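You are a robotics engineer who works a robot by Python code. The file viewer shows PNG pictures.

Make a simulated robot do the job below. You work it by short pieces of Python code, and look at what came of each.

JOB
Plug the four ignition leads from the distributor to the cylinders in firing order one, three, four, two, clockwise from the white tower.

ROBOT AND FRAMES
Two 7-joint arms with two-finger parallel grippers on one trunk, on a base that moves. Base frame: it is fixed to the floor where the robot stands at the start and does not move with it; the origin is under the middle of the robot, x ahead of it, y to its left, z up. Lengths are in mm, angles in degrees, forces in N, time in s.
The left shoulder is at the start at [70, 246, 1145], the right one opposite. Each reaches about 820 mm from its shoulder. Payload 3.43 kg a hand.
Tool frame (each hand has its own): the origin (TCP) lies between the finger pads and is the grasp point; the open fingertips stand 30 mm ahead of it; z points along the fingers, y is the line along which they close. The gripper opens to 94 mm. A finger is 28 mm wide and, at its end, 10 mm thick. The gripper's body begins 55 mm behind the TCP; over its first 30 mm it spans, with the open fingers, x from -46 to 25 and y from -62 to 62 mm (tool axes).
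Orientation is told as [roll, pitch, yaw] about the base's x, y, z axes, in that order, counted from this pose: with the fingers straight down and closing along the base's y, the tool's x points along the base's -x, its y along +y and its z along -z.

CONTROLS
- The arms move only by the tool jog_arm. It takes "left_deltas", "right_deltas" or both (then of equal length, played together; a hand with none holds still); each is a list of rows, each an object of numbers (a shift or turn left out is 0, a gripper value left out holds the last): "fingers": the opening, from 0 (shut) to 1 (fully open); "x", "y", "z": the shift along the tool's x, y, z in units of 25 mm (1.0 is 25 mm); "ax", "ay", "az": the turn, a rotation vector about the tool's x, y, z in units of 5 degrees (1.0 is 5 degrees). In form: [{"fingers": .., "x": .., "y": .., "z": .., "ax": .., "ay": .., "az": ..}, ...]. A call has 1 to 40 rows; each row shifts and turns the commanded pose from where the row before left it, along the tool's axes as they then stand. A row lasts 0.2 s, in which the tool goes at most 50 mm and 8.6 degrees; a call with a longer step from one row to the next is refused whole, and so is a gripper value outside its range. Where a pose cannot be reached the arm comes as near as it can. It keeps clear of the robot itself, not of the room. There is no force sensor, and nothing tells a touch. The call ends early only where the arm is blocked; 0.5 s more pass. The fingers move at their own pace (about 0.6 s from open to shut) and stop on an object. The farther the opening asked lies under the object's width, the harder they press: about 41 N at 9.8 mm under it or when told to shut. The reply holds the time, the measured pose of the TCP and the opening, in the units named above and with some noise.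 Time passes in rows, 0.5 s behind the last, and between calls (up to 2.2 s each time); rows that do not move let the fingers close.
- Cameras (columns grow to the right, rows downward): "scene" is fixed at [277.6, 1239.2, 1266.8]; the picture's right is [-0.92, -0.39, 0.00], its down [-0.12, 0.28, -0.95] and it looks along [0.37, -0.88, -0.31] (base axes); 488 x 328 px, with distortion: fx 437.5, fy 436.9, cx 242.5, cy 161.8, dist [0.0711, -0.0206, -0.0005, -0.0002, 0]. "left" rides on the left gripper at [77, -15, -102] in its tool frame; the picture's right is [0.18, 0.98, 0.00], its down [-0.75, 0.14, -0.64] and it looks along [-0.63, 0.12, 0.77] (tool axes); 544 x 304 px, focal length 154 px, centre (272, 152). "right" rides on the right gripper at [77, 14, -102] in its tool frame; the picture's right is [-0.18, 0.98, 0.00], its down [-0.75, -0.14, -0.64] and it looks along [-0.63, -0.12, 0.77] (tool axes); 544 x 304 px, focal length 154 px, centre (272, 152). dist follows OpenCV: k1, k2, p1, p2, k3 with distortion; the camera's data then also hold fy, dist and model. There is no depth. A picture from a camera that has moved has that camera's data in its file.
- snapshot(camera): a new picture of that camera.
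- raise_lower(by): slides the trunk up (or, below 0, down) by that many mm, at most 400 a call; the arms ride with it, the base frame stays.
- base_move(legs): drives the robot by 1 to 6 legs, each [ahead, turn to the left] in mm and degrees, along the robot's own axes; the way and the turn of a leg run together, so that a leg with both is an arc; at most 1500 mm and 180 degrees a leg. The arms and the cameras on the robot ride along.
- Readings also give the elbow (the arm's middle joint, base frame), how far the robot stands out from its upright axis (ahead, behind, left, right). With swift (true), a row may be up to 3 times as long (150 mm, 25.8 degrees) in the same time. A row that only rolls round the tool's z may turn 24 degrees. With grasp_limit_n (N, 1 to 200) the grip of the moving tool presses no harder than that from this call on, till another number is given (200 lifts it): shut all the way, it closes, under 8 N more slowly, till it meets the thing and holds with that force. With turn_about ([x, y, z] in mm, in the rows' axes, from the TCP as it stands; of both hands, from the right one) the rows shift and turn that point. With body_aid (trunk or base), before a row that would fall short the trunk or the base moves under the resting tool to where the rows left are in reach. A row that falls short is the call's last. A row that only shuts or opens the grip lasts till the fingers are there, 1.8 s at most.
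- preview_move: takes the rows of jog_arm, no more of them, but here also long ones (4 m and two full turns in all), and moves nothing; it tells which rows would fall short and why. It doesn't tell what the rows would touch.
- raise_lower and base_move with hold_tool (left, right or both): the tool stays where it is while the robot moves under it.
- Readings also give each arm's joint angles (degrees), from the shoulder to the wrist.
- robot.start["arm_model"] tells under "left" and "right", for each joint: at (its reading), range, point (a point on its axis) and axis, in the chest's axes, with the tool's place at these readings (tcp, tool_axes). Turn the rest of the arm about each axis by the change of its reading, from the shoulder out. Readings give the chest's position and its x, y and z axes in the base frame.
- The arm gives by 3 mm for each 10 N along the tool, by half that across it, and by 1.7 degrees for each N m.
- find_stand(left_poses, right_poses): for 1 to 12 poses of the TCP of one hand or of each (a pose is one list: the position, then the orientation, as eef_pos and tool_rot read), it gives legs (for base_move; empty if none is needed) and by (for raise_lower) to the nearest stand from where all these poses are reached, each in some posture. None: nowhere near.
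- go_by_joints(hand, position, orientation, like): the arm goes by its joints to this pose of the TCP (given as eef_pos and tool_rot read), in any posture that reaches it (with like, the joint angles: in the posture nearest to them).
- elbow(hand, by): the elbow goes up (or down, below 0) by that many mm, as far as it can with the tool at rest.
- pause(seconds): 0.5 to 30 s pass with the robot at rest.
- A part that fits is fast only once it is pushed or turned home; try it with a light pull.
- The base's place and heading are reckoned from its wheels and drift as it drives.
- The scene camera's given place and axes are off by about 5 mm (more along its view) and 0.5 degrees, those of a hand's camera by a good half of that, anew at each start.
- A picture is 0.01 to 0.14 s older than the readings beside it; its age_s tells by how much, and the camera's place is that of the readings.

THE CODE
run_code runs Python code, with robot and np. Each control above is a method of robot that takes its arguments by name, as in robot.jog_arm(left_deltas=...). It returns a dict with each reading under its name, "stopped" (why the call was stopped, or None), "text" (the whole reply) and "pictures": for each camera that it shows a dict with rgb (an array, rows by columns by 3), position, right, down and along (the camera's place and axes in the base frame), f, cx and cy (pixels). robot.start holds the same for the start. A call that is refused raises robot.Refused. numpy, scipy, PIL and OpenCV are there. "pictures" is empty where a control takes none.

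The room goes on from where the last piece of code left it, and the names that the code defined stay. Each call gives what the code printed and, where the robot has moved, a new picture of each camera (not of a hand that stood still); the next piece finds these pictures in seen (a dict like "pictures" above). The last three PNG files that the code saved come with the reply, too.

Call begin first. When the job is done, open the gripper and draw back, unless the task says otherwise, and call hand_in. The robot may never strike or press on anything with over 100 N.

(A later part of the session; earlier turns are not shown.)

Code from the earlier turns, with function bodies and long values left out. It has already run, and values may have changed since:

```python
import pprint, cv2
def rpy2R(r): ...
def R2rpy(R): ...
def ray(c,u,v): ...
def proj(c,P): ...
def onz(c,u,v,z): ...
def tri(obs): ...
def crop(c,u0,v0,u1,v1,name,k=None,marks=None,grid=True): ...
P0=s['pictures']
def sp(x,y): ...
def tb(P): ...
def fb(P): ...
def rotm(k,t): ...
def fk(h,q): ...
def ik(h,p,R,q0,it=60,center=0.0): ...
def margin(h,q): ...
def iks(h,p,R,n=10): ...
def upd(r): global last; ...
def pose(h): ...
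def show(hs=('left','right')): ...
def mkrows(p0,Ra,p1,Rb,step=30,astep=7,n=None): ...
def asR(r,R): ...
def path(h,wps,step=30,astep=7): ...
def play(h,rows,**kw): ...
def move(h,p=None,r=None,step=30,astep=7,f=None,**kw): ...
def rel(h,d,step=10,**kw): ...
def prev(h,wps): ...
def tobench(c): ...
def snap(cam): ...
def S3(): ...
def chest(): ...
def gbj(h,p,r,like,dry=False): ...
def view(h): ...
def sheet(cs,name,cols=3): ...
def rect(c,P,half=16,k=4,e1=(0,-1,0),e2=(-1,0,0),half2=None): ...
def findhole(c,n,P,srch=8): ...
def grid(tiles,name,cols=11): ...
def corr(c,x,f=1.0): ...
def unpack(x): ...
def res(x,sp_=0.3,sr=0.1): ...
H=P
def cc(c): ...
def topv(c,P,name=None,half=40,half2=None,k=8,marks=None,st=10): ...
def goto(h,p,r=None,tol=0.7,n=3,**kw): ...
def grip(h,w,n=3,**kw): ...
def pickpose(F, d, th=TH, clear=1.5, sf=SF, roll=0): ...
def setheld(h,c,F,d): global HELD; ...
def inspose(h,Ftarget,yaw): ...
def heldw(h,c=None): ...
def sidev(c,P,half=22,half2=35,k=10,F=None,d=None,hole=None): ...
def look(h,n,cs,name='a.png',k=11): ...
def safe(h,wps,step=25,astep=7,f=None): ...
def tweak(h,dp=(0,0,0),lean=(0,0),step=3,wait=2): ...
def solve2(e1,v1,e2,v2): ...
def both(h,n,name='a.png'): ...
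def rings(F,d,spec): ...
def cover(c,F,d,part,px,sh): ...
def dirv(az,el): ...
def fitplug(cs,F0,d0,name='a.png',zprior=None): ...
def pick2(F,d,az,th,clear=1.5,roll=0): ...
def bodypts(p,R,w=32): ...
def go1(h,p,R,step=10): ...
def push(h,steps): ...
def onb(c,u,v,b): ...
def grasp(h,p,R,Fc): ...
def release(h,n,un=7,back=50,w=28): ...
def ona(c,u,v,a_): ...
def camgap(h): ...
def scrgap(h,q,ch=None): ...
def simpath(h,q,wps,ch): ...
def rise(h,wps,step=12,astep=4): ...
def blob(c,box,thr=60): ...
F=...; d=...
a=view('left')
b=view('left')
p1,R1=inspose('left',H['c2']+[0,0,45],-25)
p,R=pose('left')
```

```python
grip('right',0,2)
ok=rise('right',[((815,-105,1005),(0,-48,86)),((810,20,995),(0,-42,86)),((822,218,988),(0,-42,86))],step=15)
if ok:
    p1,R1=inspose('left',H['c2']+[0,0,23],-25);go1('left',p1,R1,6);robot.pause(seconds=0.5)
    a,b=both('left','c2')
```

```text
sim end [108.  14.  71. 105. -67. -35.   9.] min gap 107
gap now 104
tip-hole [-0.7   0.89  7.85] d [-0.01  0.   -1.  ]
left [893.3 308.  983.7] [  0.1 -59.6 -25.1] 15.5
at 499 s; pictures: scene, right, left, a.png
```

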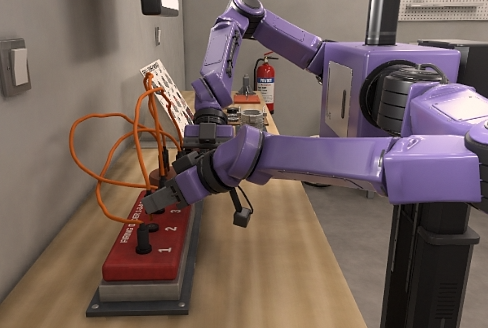

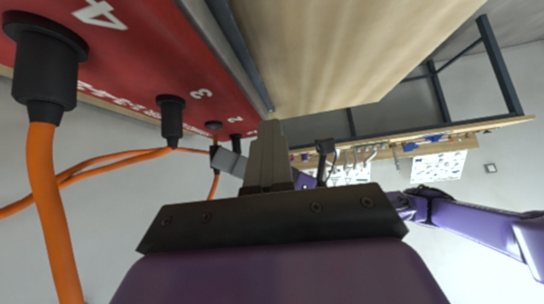

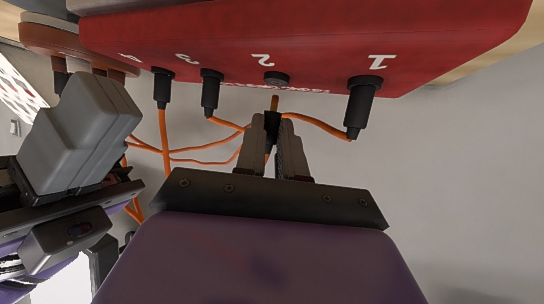

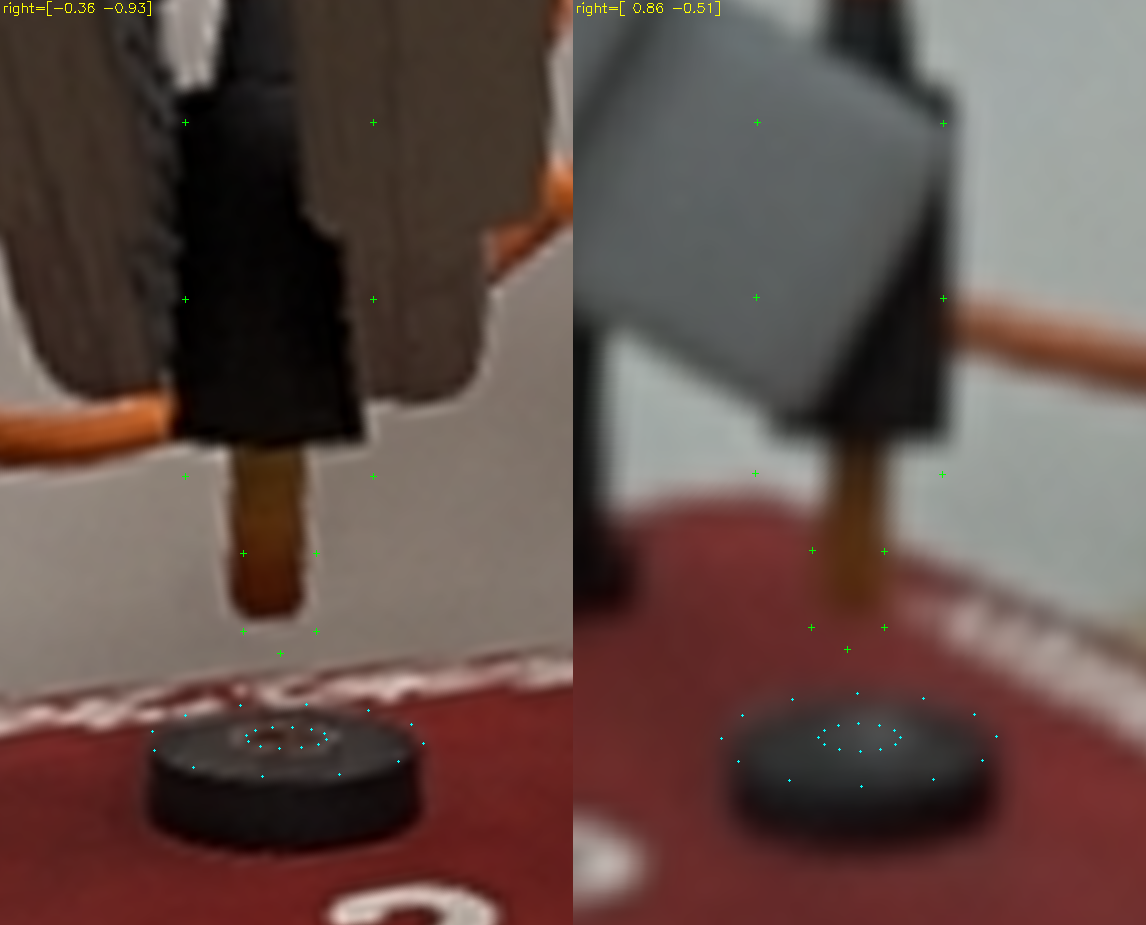

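```python
e1,e2=(-0.36,-0.93),(0.86,-0.51)
dl=solve2(e1,-1.6,e2,-0.85);L=solve2(e1,0,e2,-1.1)
tweak('left',(-dl[0],-dl[1],-8),lean=L,wait=4)
a,b=both('left','c2')
```

```text
tip-hole [-0.42 -0.61  0.65] d [ 0.01  0.   -1.  ]
left [892.8 306.6 976.1] [  0.8 -60.5 -25.8] 15.5
at 501 s; pictures: scene, left, a.png
```

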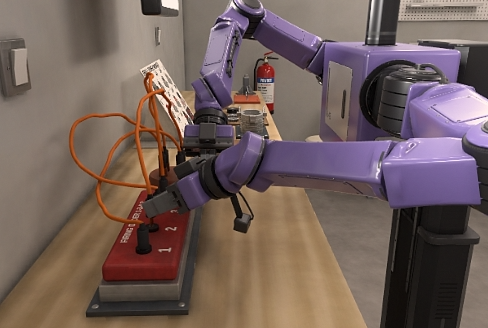

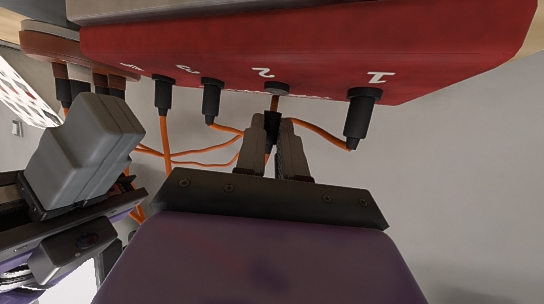

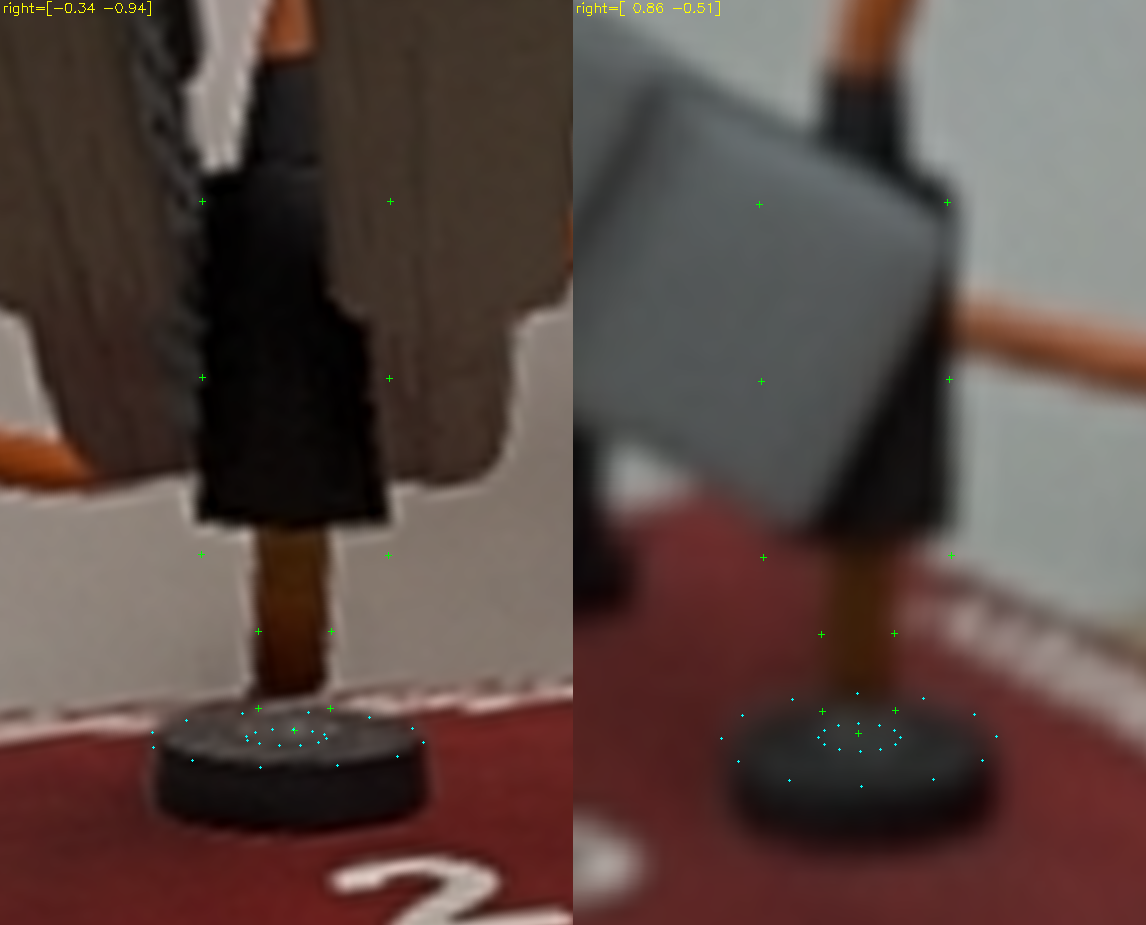

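```python
tweak('left',(0,-0.1,-8),step=1.5)
a,b=both('left','c2')
```

```text
tip-hole [-1.59 -0.51 -6.15] d [ 0.01  0.   -1.  ]
left [891.6 306.7 969.3] [  0.8 -60.5 -25.8] 15.5
at 502 s; pictures: scene, left, a.png
```

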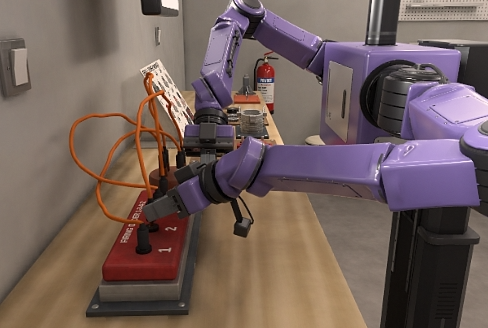

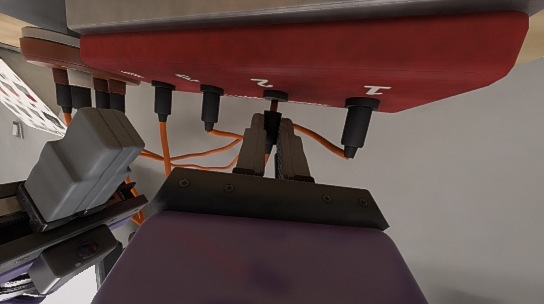

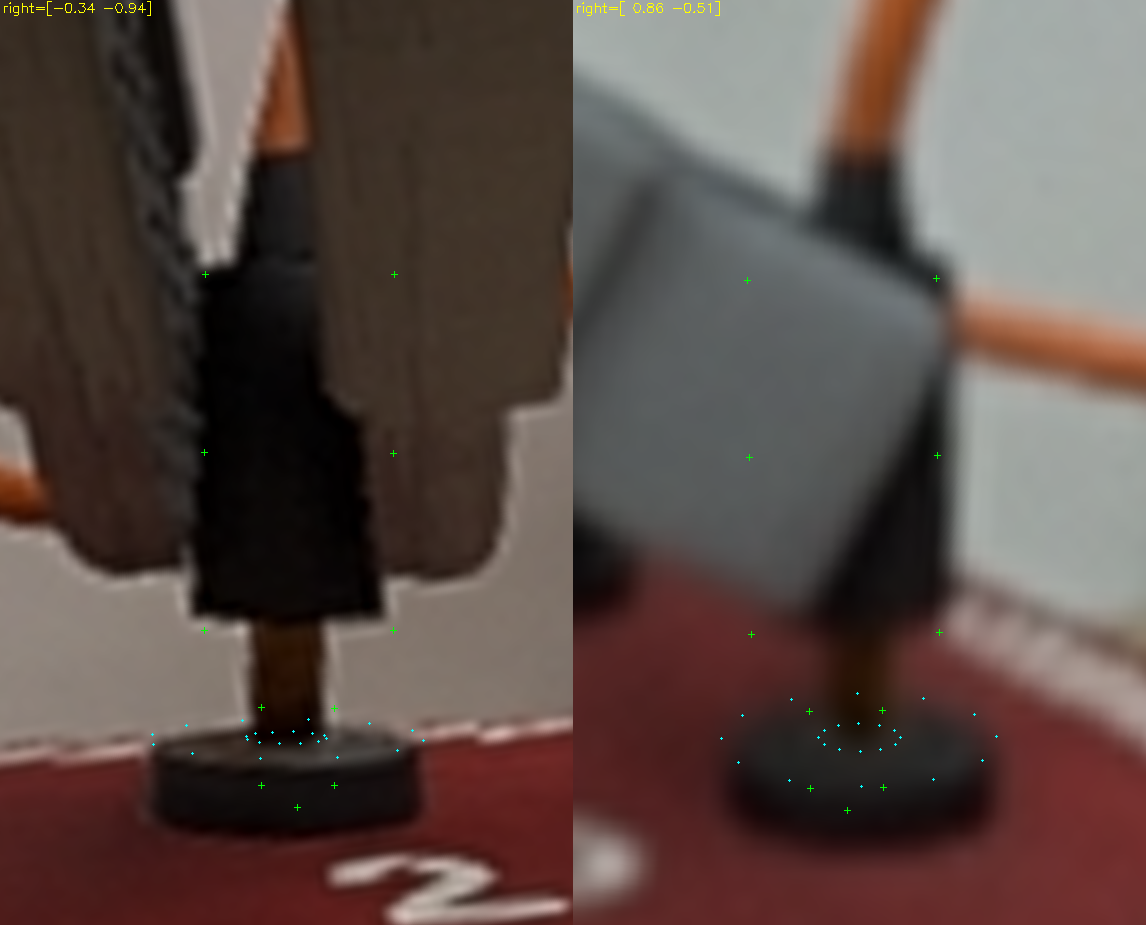

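```python
push('left',[6,6,4,2,1.5])
a,b=both('left','c2')
```

```text
6 [892.1 306.6 963.2] [  0.9 -60.7 -25.9]
6 [891.  306.3 961. ] [  1.4 -61.4 -26.3]
4 [893.  305.3 956.4] [  1.3 -61.3 -26.2]
2 [892.7 305.3 956.3] [  1.3 -61.7 -26.1]
1.5 [892.6 305.4 956.2] [  1.3 -61.7 -26.3]
tip-hole [  0.44  -2.16 -18.7 ] d [ 0.03 -0.01 -1.  ]
left [892.6 305.4 956.2] [  1.3 -61.7 -26.3] 15.5
at 507 s; pictures: scene, left, a.png
```

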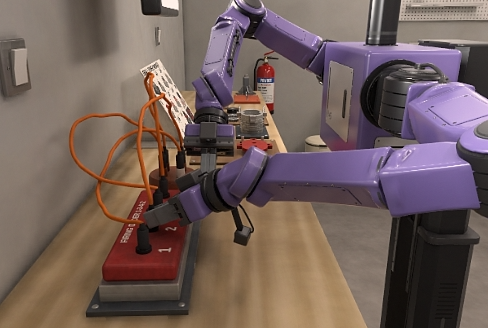

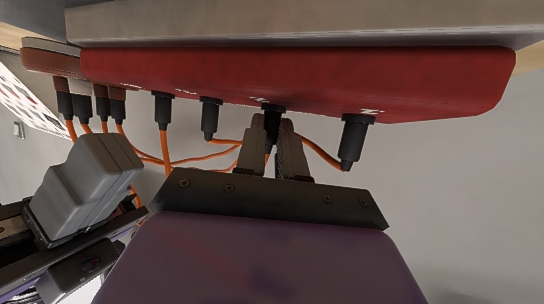

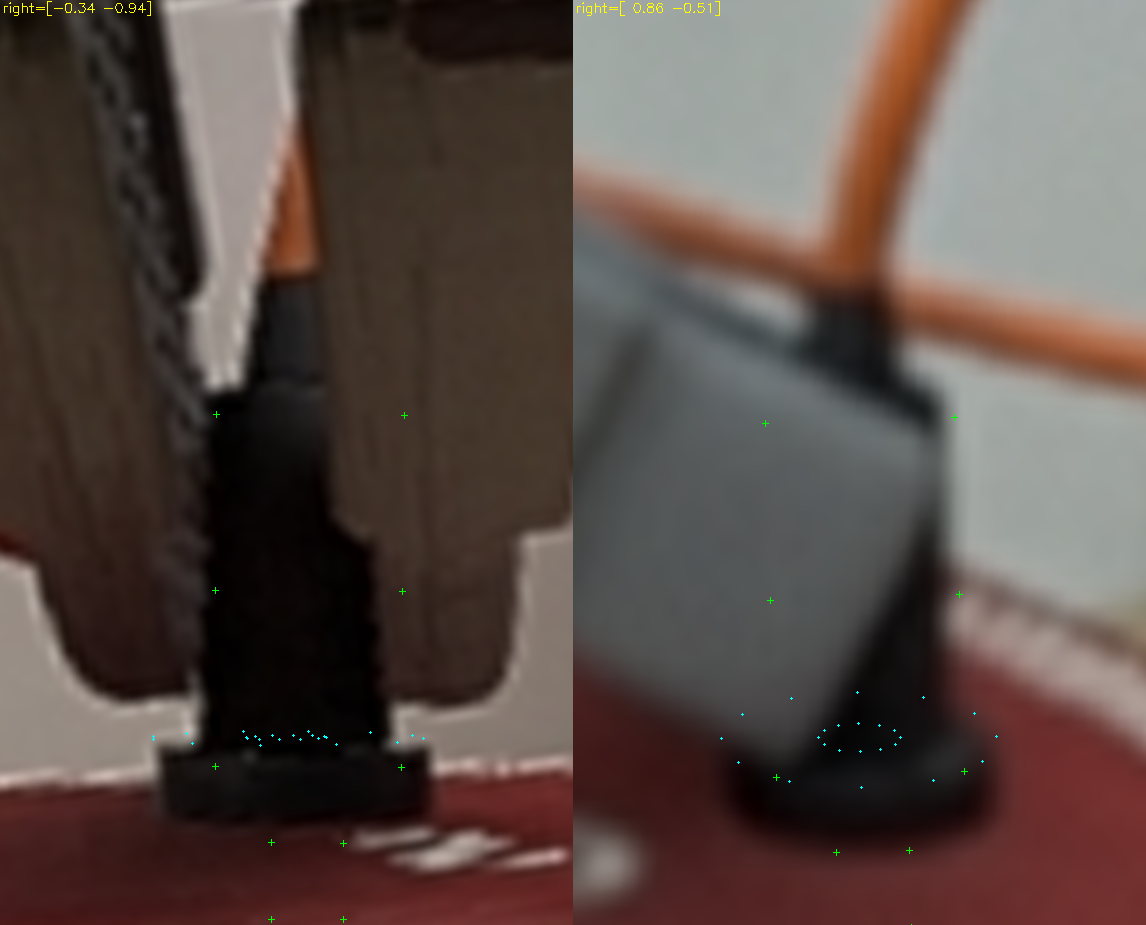

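```python
a,b=release('left','c2',un=7.3,back=30)
ok=rise('right',[((800,100,995),(0,-42,80)),((800,-60,990),(0,-45,45))],step=15)
ok=safe('left',[((850,330,1000),(0,-42,-35)),((820,320,1010),(0,-30,-45))],step=10,astep=4)
robot.pause(seconds=1);show()
FL,FR=view('left'),view('right')
def fin(c,n,k=5):
    im=sidev(cc(c),H[n]+[0,0,18],k=k,half=22,half2=38);cv2.putText(im,n+' '+c['h'],(2,30),0,0.6,(0,255,0),2);return im
grid([fin(FR,n) for n in('t1','t2','t3','t4')]+[fin(FL,n) for n in('c1','c2','c3','c4')],'b.png',4)
```

```text
-6.6 [893.2 305.3 956.6] [  0.9 -61.  -26. ]
-2 [893.4 305.2 956.7] [  0.7 -60.6 -25.7]
1.3 [893.4 305.2 956.7] [  0.7 -60.7 -25.8]
tip-hole [-23.65   9.97  -6.16] d [ 0.01 -0.   -1.  ]
left [869.4 317.3 969.2] [  0.7 -60.7 -25.8] 28.6
fail at (800, -60, 990) 0.73 [ 109.   66.   66.  144. -103.  -48.   48.]
sim end [ 110.   64.   66.  144. -101.  -47.   47.] min gap 102
NOT MOVED: right hand would fall short: row 6 (row 6: joint 4 at its end (1 is at the shoulder); short by 53.0 mm and 12.0 degrees; the last pose is in reach with the trunk moved by 100.0 mm; with body_aid the robot looks for a place from which the rows are in reach)
gap now 102
left [ 820.3  319.8 1010. ] [  0.  -29.9 -44.7] grip 28.6 q [95, 94, 90, 138, -64, -76, 21] elb [ 491.  598. 1148.]
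right [821.  218.4 987.3] [ -0.2 -41.6  86.6] grip 0.0 q [121, 7, 59, 104, -46, -22, -10] elb [ 738. -195. 1283.]
chest [ 414.    61.1 1148.5] hd 0.1 t 514.7
at 516 s; pictures: scene, left, a.png, b.png
```

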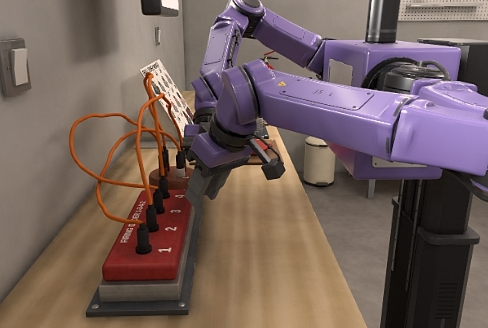

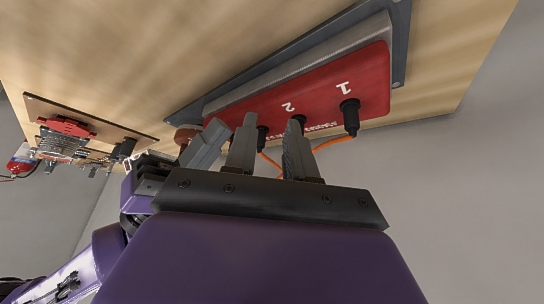

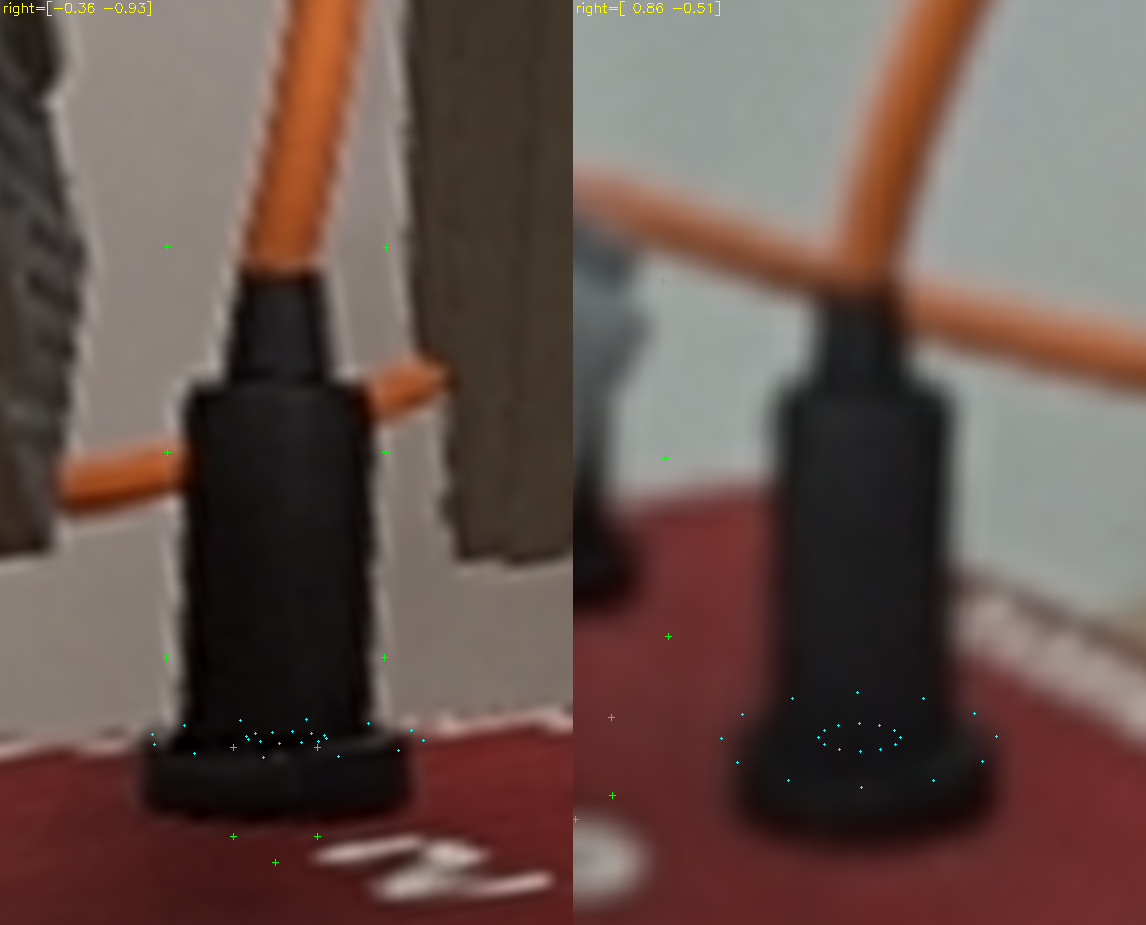

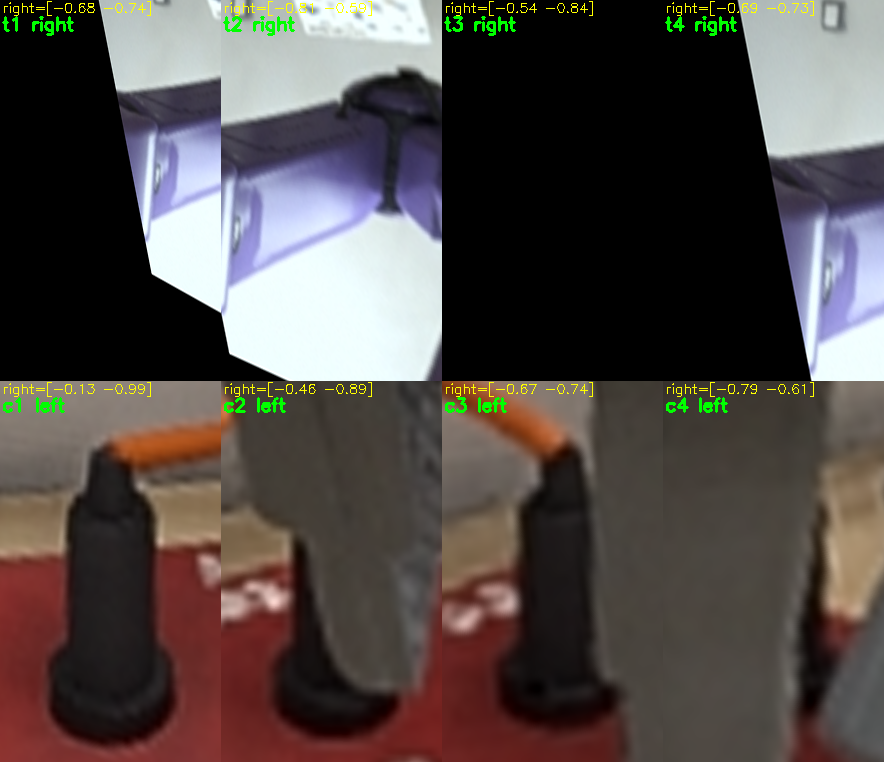

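```python
ok=rise('right',[((800,100,995),(0,-42,84)),((795,-70,985),(0,-42,80))],step=15)
robot.pause(seconds=0.5);FR=view('right')
ok=ok and rise('right',[((790,-190,1040),(0,-25,85))],step=15)
views=[]
for p,r in [((805,215,975),(0,-40,-62)),((795,-20,985),(0,-42,-62))]:
    if ok and safe('left',[(np.array(p),r)],step=15,astep=4):
        robot.pause(seconds=0.7);views.append(view('left'))
show()
if len(views)==2:
    grid([fin(views[1],n) for n in('t1','t2','t3','t4')]+[fin(FR,n) for n in('t1','t2','t3','t4')]+[fin(FL,'c1')]+[fin(views[0],n) for n in('c2','c3','c4')],'b.png',4)
    sheet([views[0],views[1],FR,FL],'c.png',2)
```

```text
sim end [109.  77.  66. 136. -57. -53. -17.] min gap 102
gap now 146
sim end [116.  88.  76. 130. -36. -96. -13.] min gap 87
gap now 87
left [791.9 -20.  987. ] [  0.1 -42.1 -62. ] grip 28.6 q [93, 30, 85, 128, -102, -63, 64] elb [ 749.  426. 1152.]
right [ 789.4 -190.6 1040.4] [  0.2 -25.1  84.9] grip 0.0 q [160, 86, 32, 130, -34, -94, -15] elb [ 519. -474. 1163.]
chest [ 413.7   61.6 1138.8] hd 0.1 t 530.9
at 532 s; pictures: scene, right, left, b.png, c.png
```

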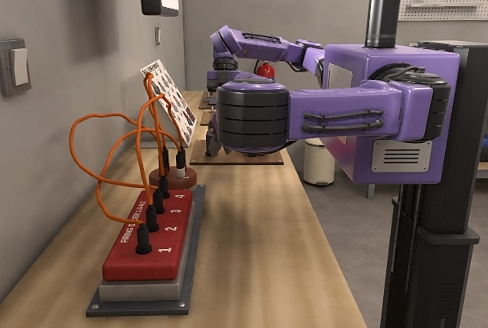

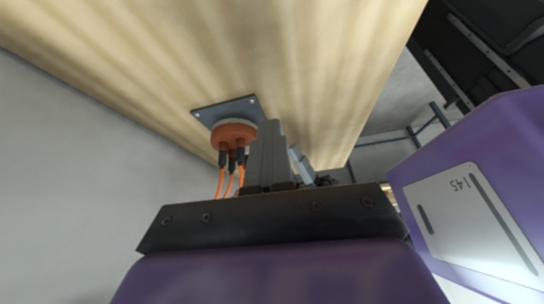

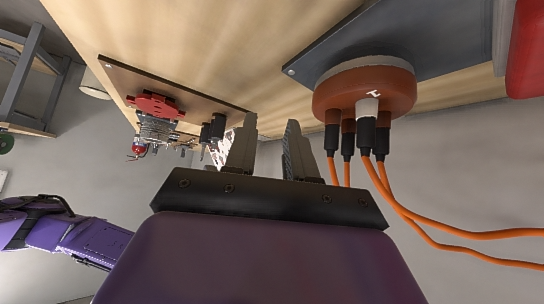

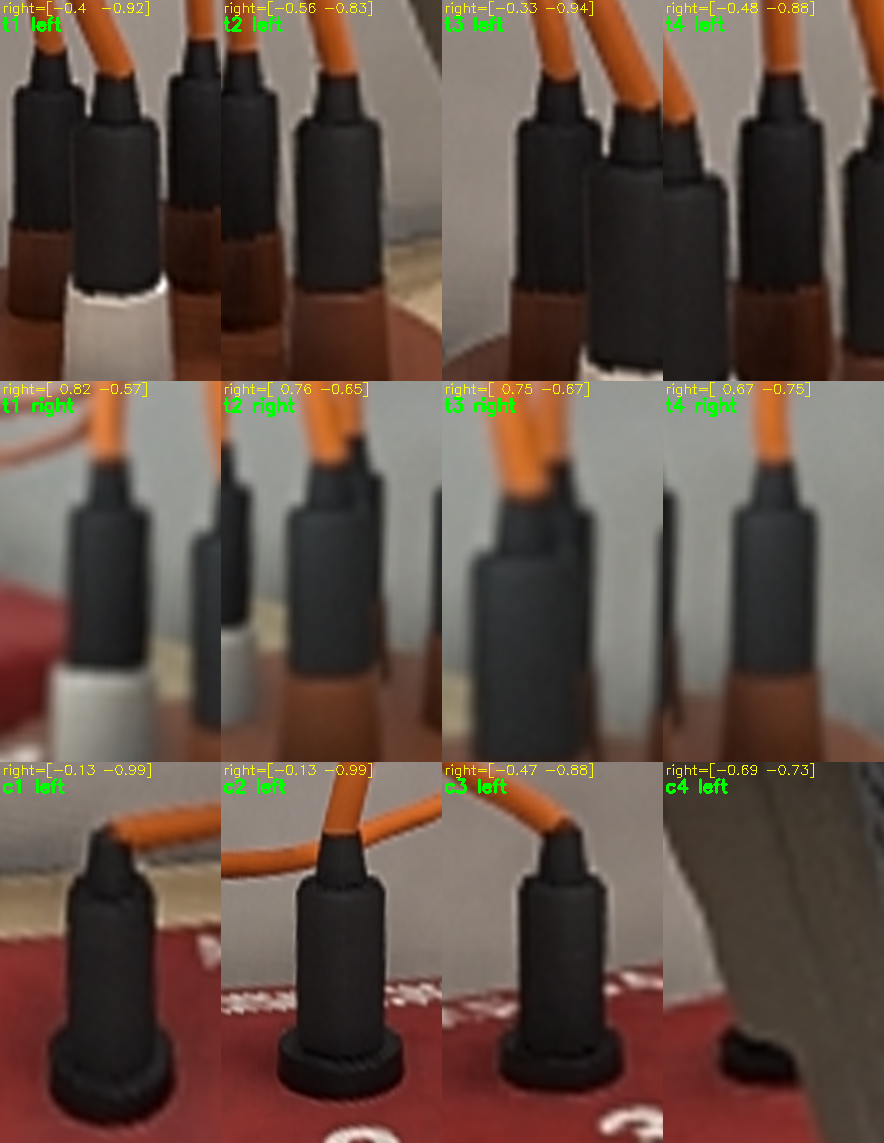

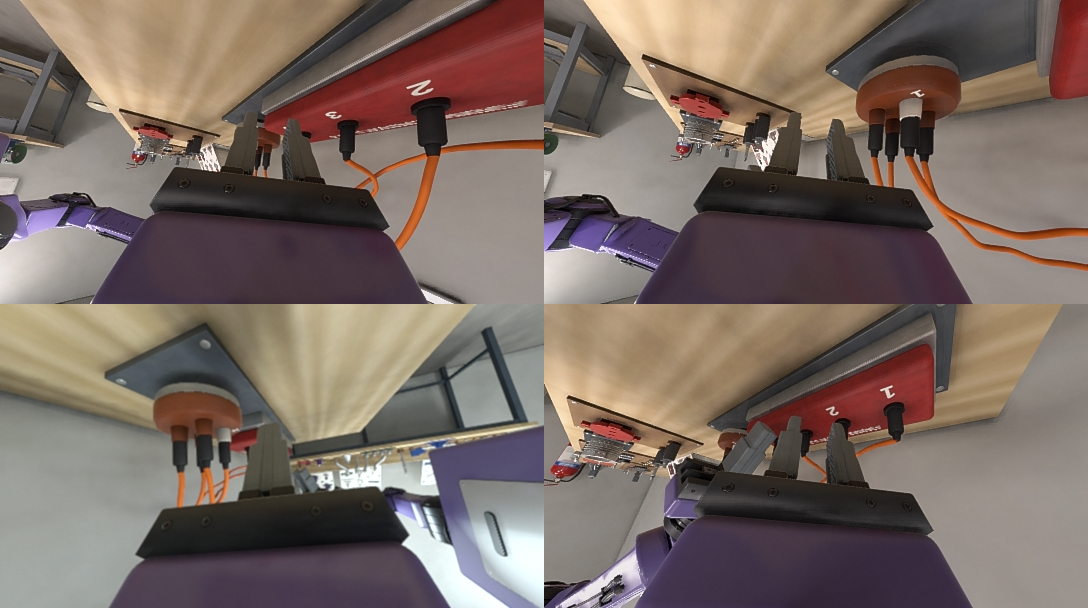

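```python
ok=safe('left',[((800,120,978),(0,-40,-62))],step=15,astep=4)
robot.pause(seconds=0.7);v=view('left')
grid([fin(v,n,7) for n in('c3','c4')],'b.png',2)
ok=safe('left',[((775,200,1040),(0,-12,-60)),((760,320,1080),(0,0,-55))],step=15,astep=4,f=1.0)
ok=rise('right',[((775,-170,1080),(0,-5,80))],step=15)
grip('right',94,4)
r=upd(robot.base_move(legs=[[-200,0]]));robot.pause(seconds=2);show()
sc=snap('scene');crop(sc,40,40,300,328,'a.png',grid=False)
grid([cv2.resize(c['rgb'][0:180,120:300],None,fx=3,fy=3,interpolation=cv2.INTER_CUBIC) for c in(P0['scene'],sc)],'c.png',2)
```

```text
sim end [ 127.   73.   77.  131.  -26. -117.   18.] min gap 82
gap now 85
left [ 557.9  319.4 1083.1] [  0.4   0.1 -55.2] grip 94.0 q [133, 76, 72, 134, -24, -124, 46] elb [ 361.  579. 1204.]
right [ 572.6 -169.3 1078.1] [-0.1 -5.4 79.7] grip 94.1 q [155, 68, 46, 132, -28, -103, 7] elb [ 355. -445. 1255.]
chest [ 211.3   61.2 1143.9] hd -0.2 t 544.0
at 546 s; pictures: scene, right, left, b.png, a.png, c.png
```

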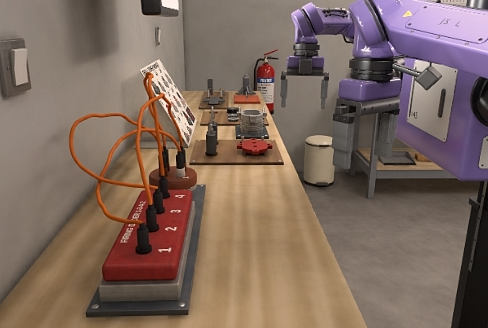

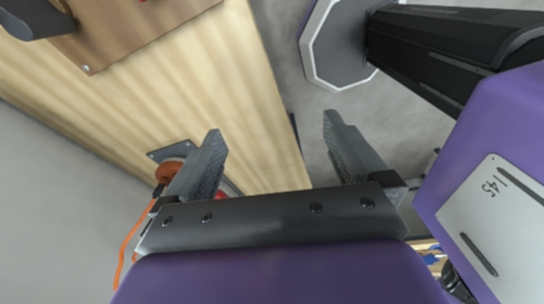

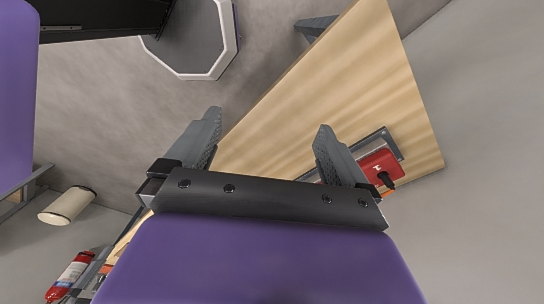

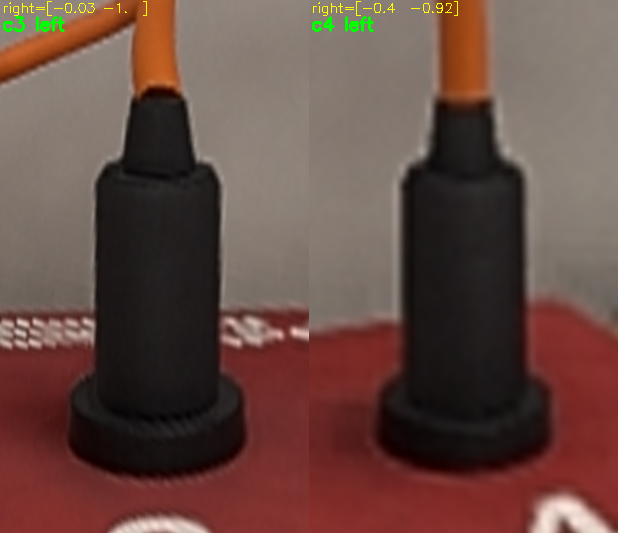

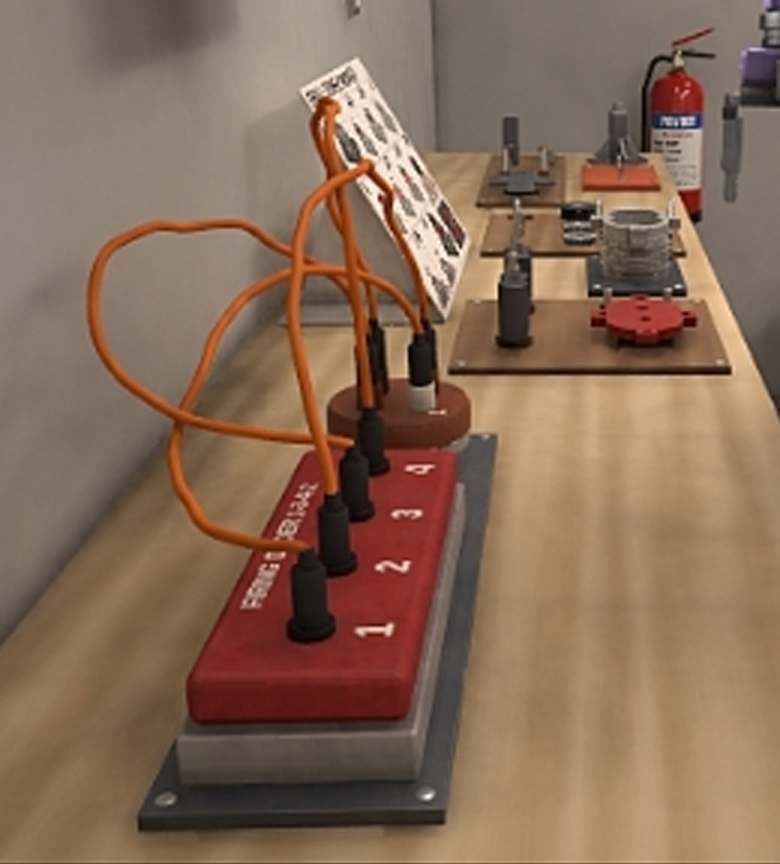

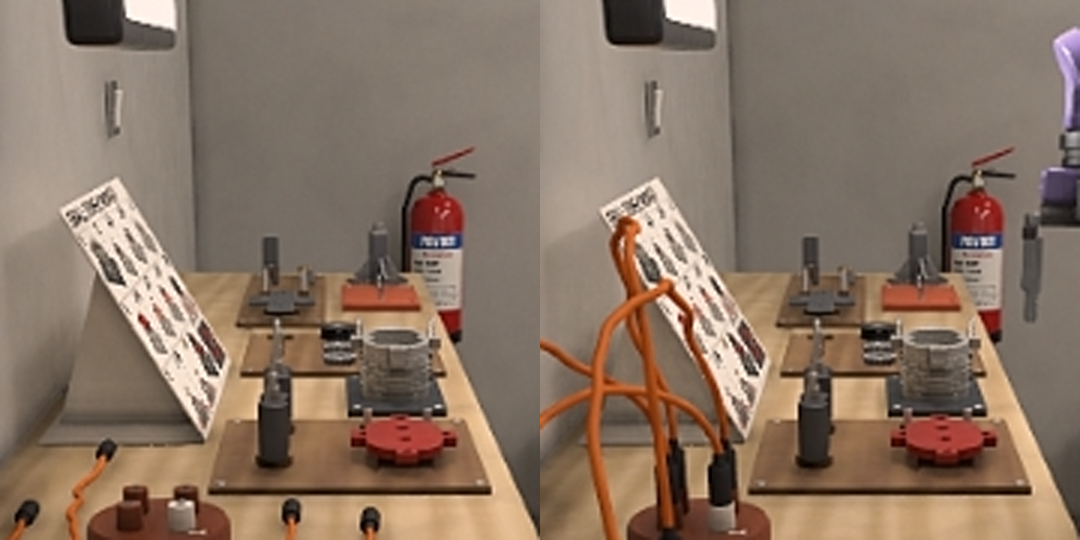

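Request:
hand_in()

```text
Handed in.
```

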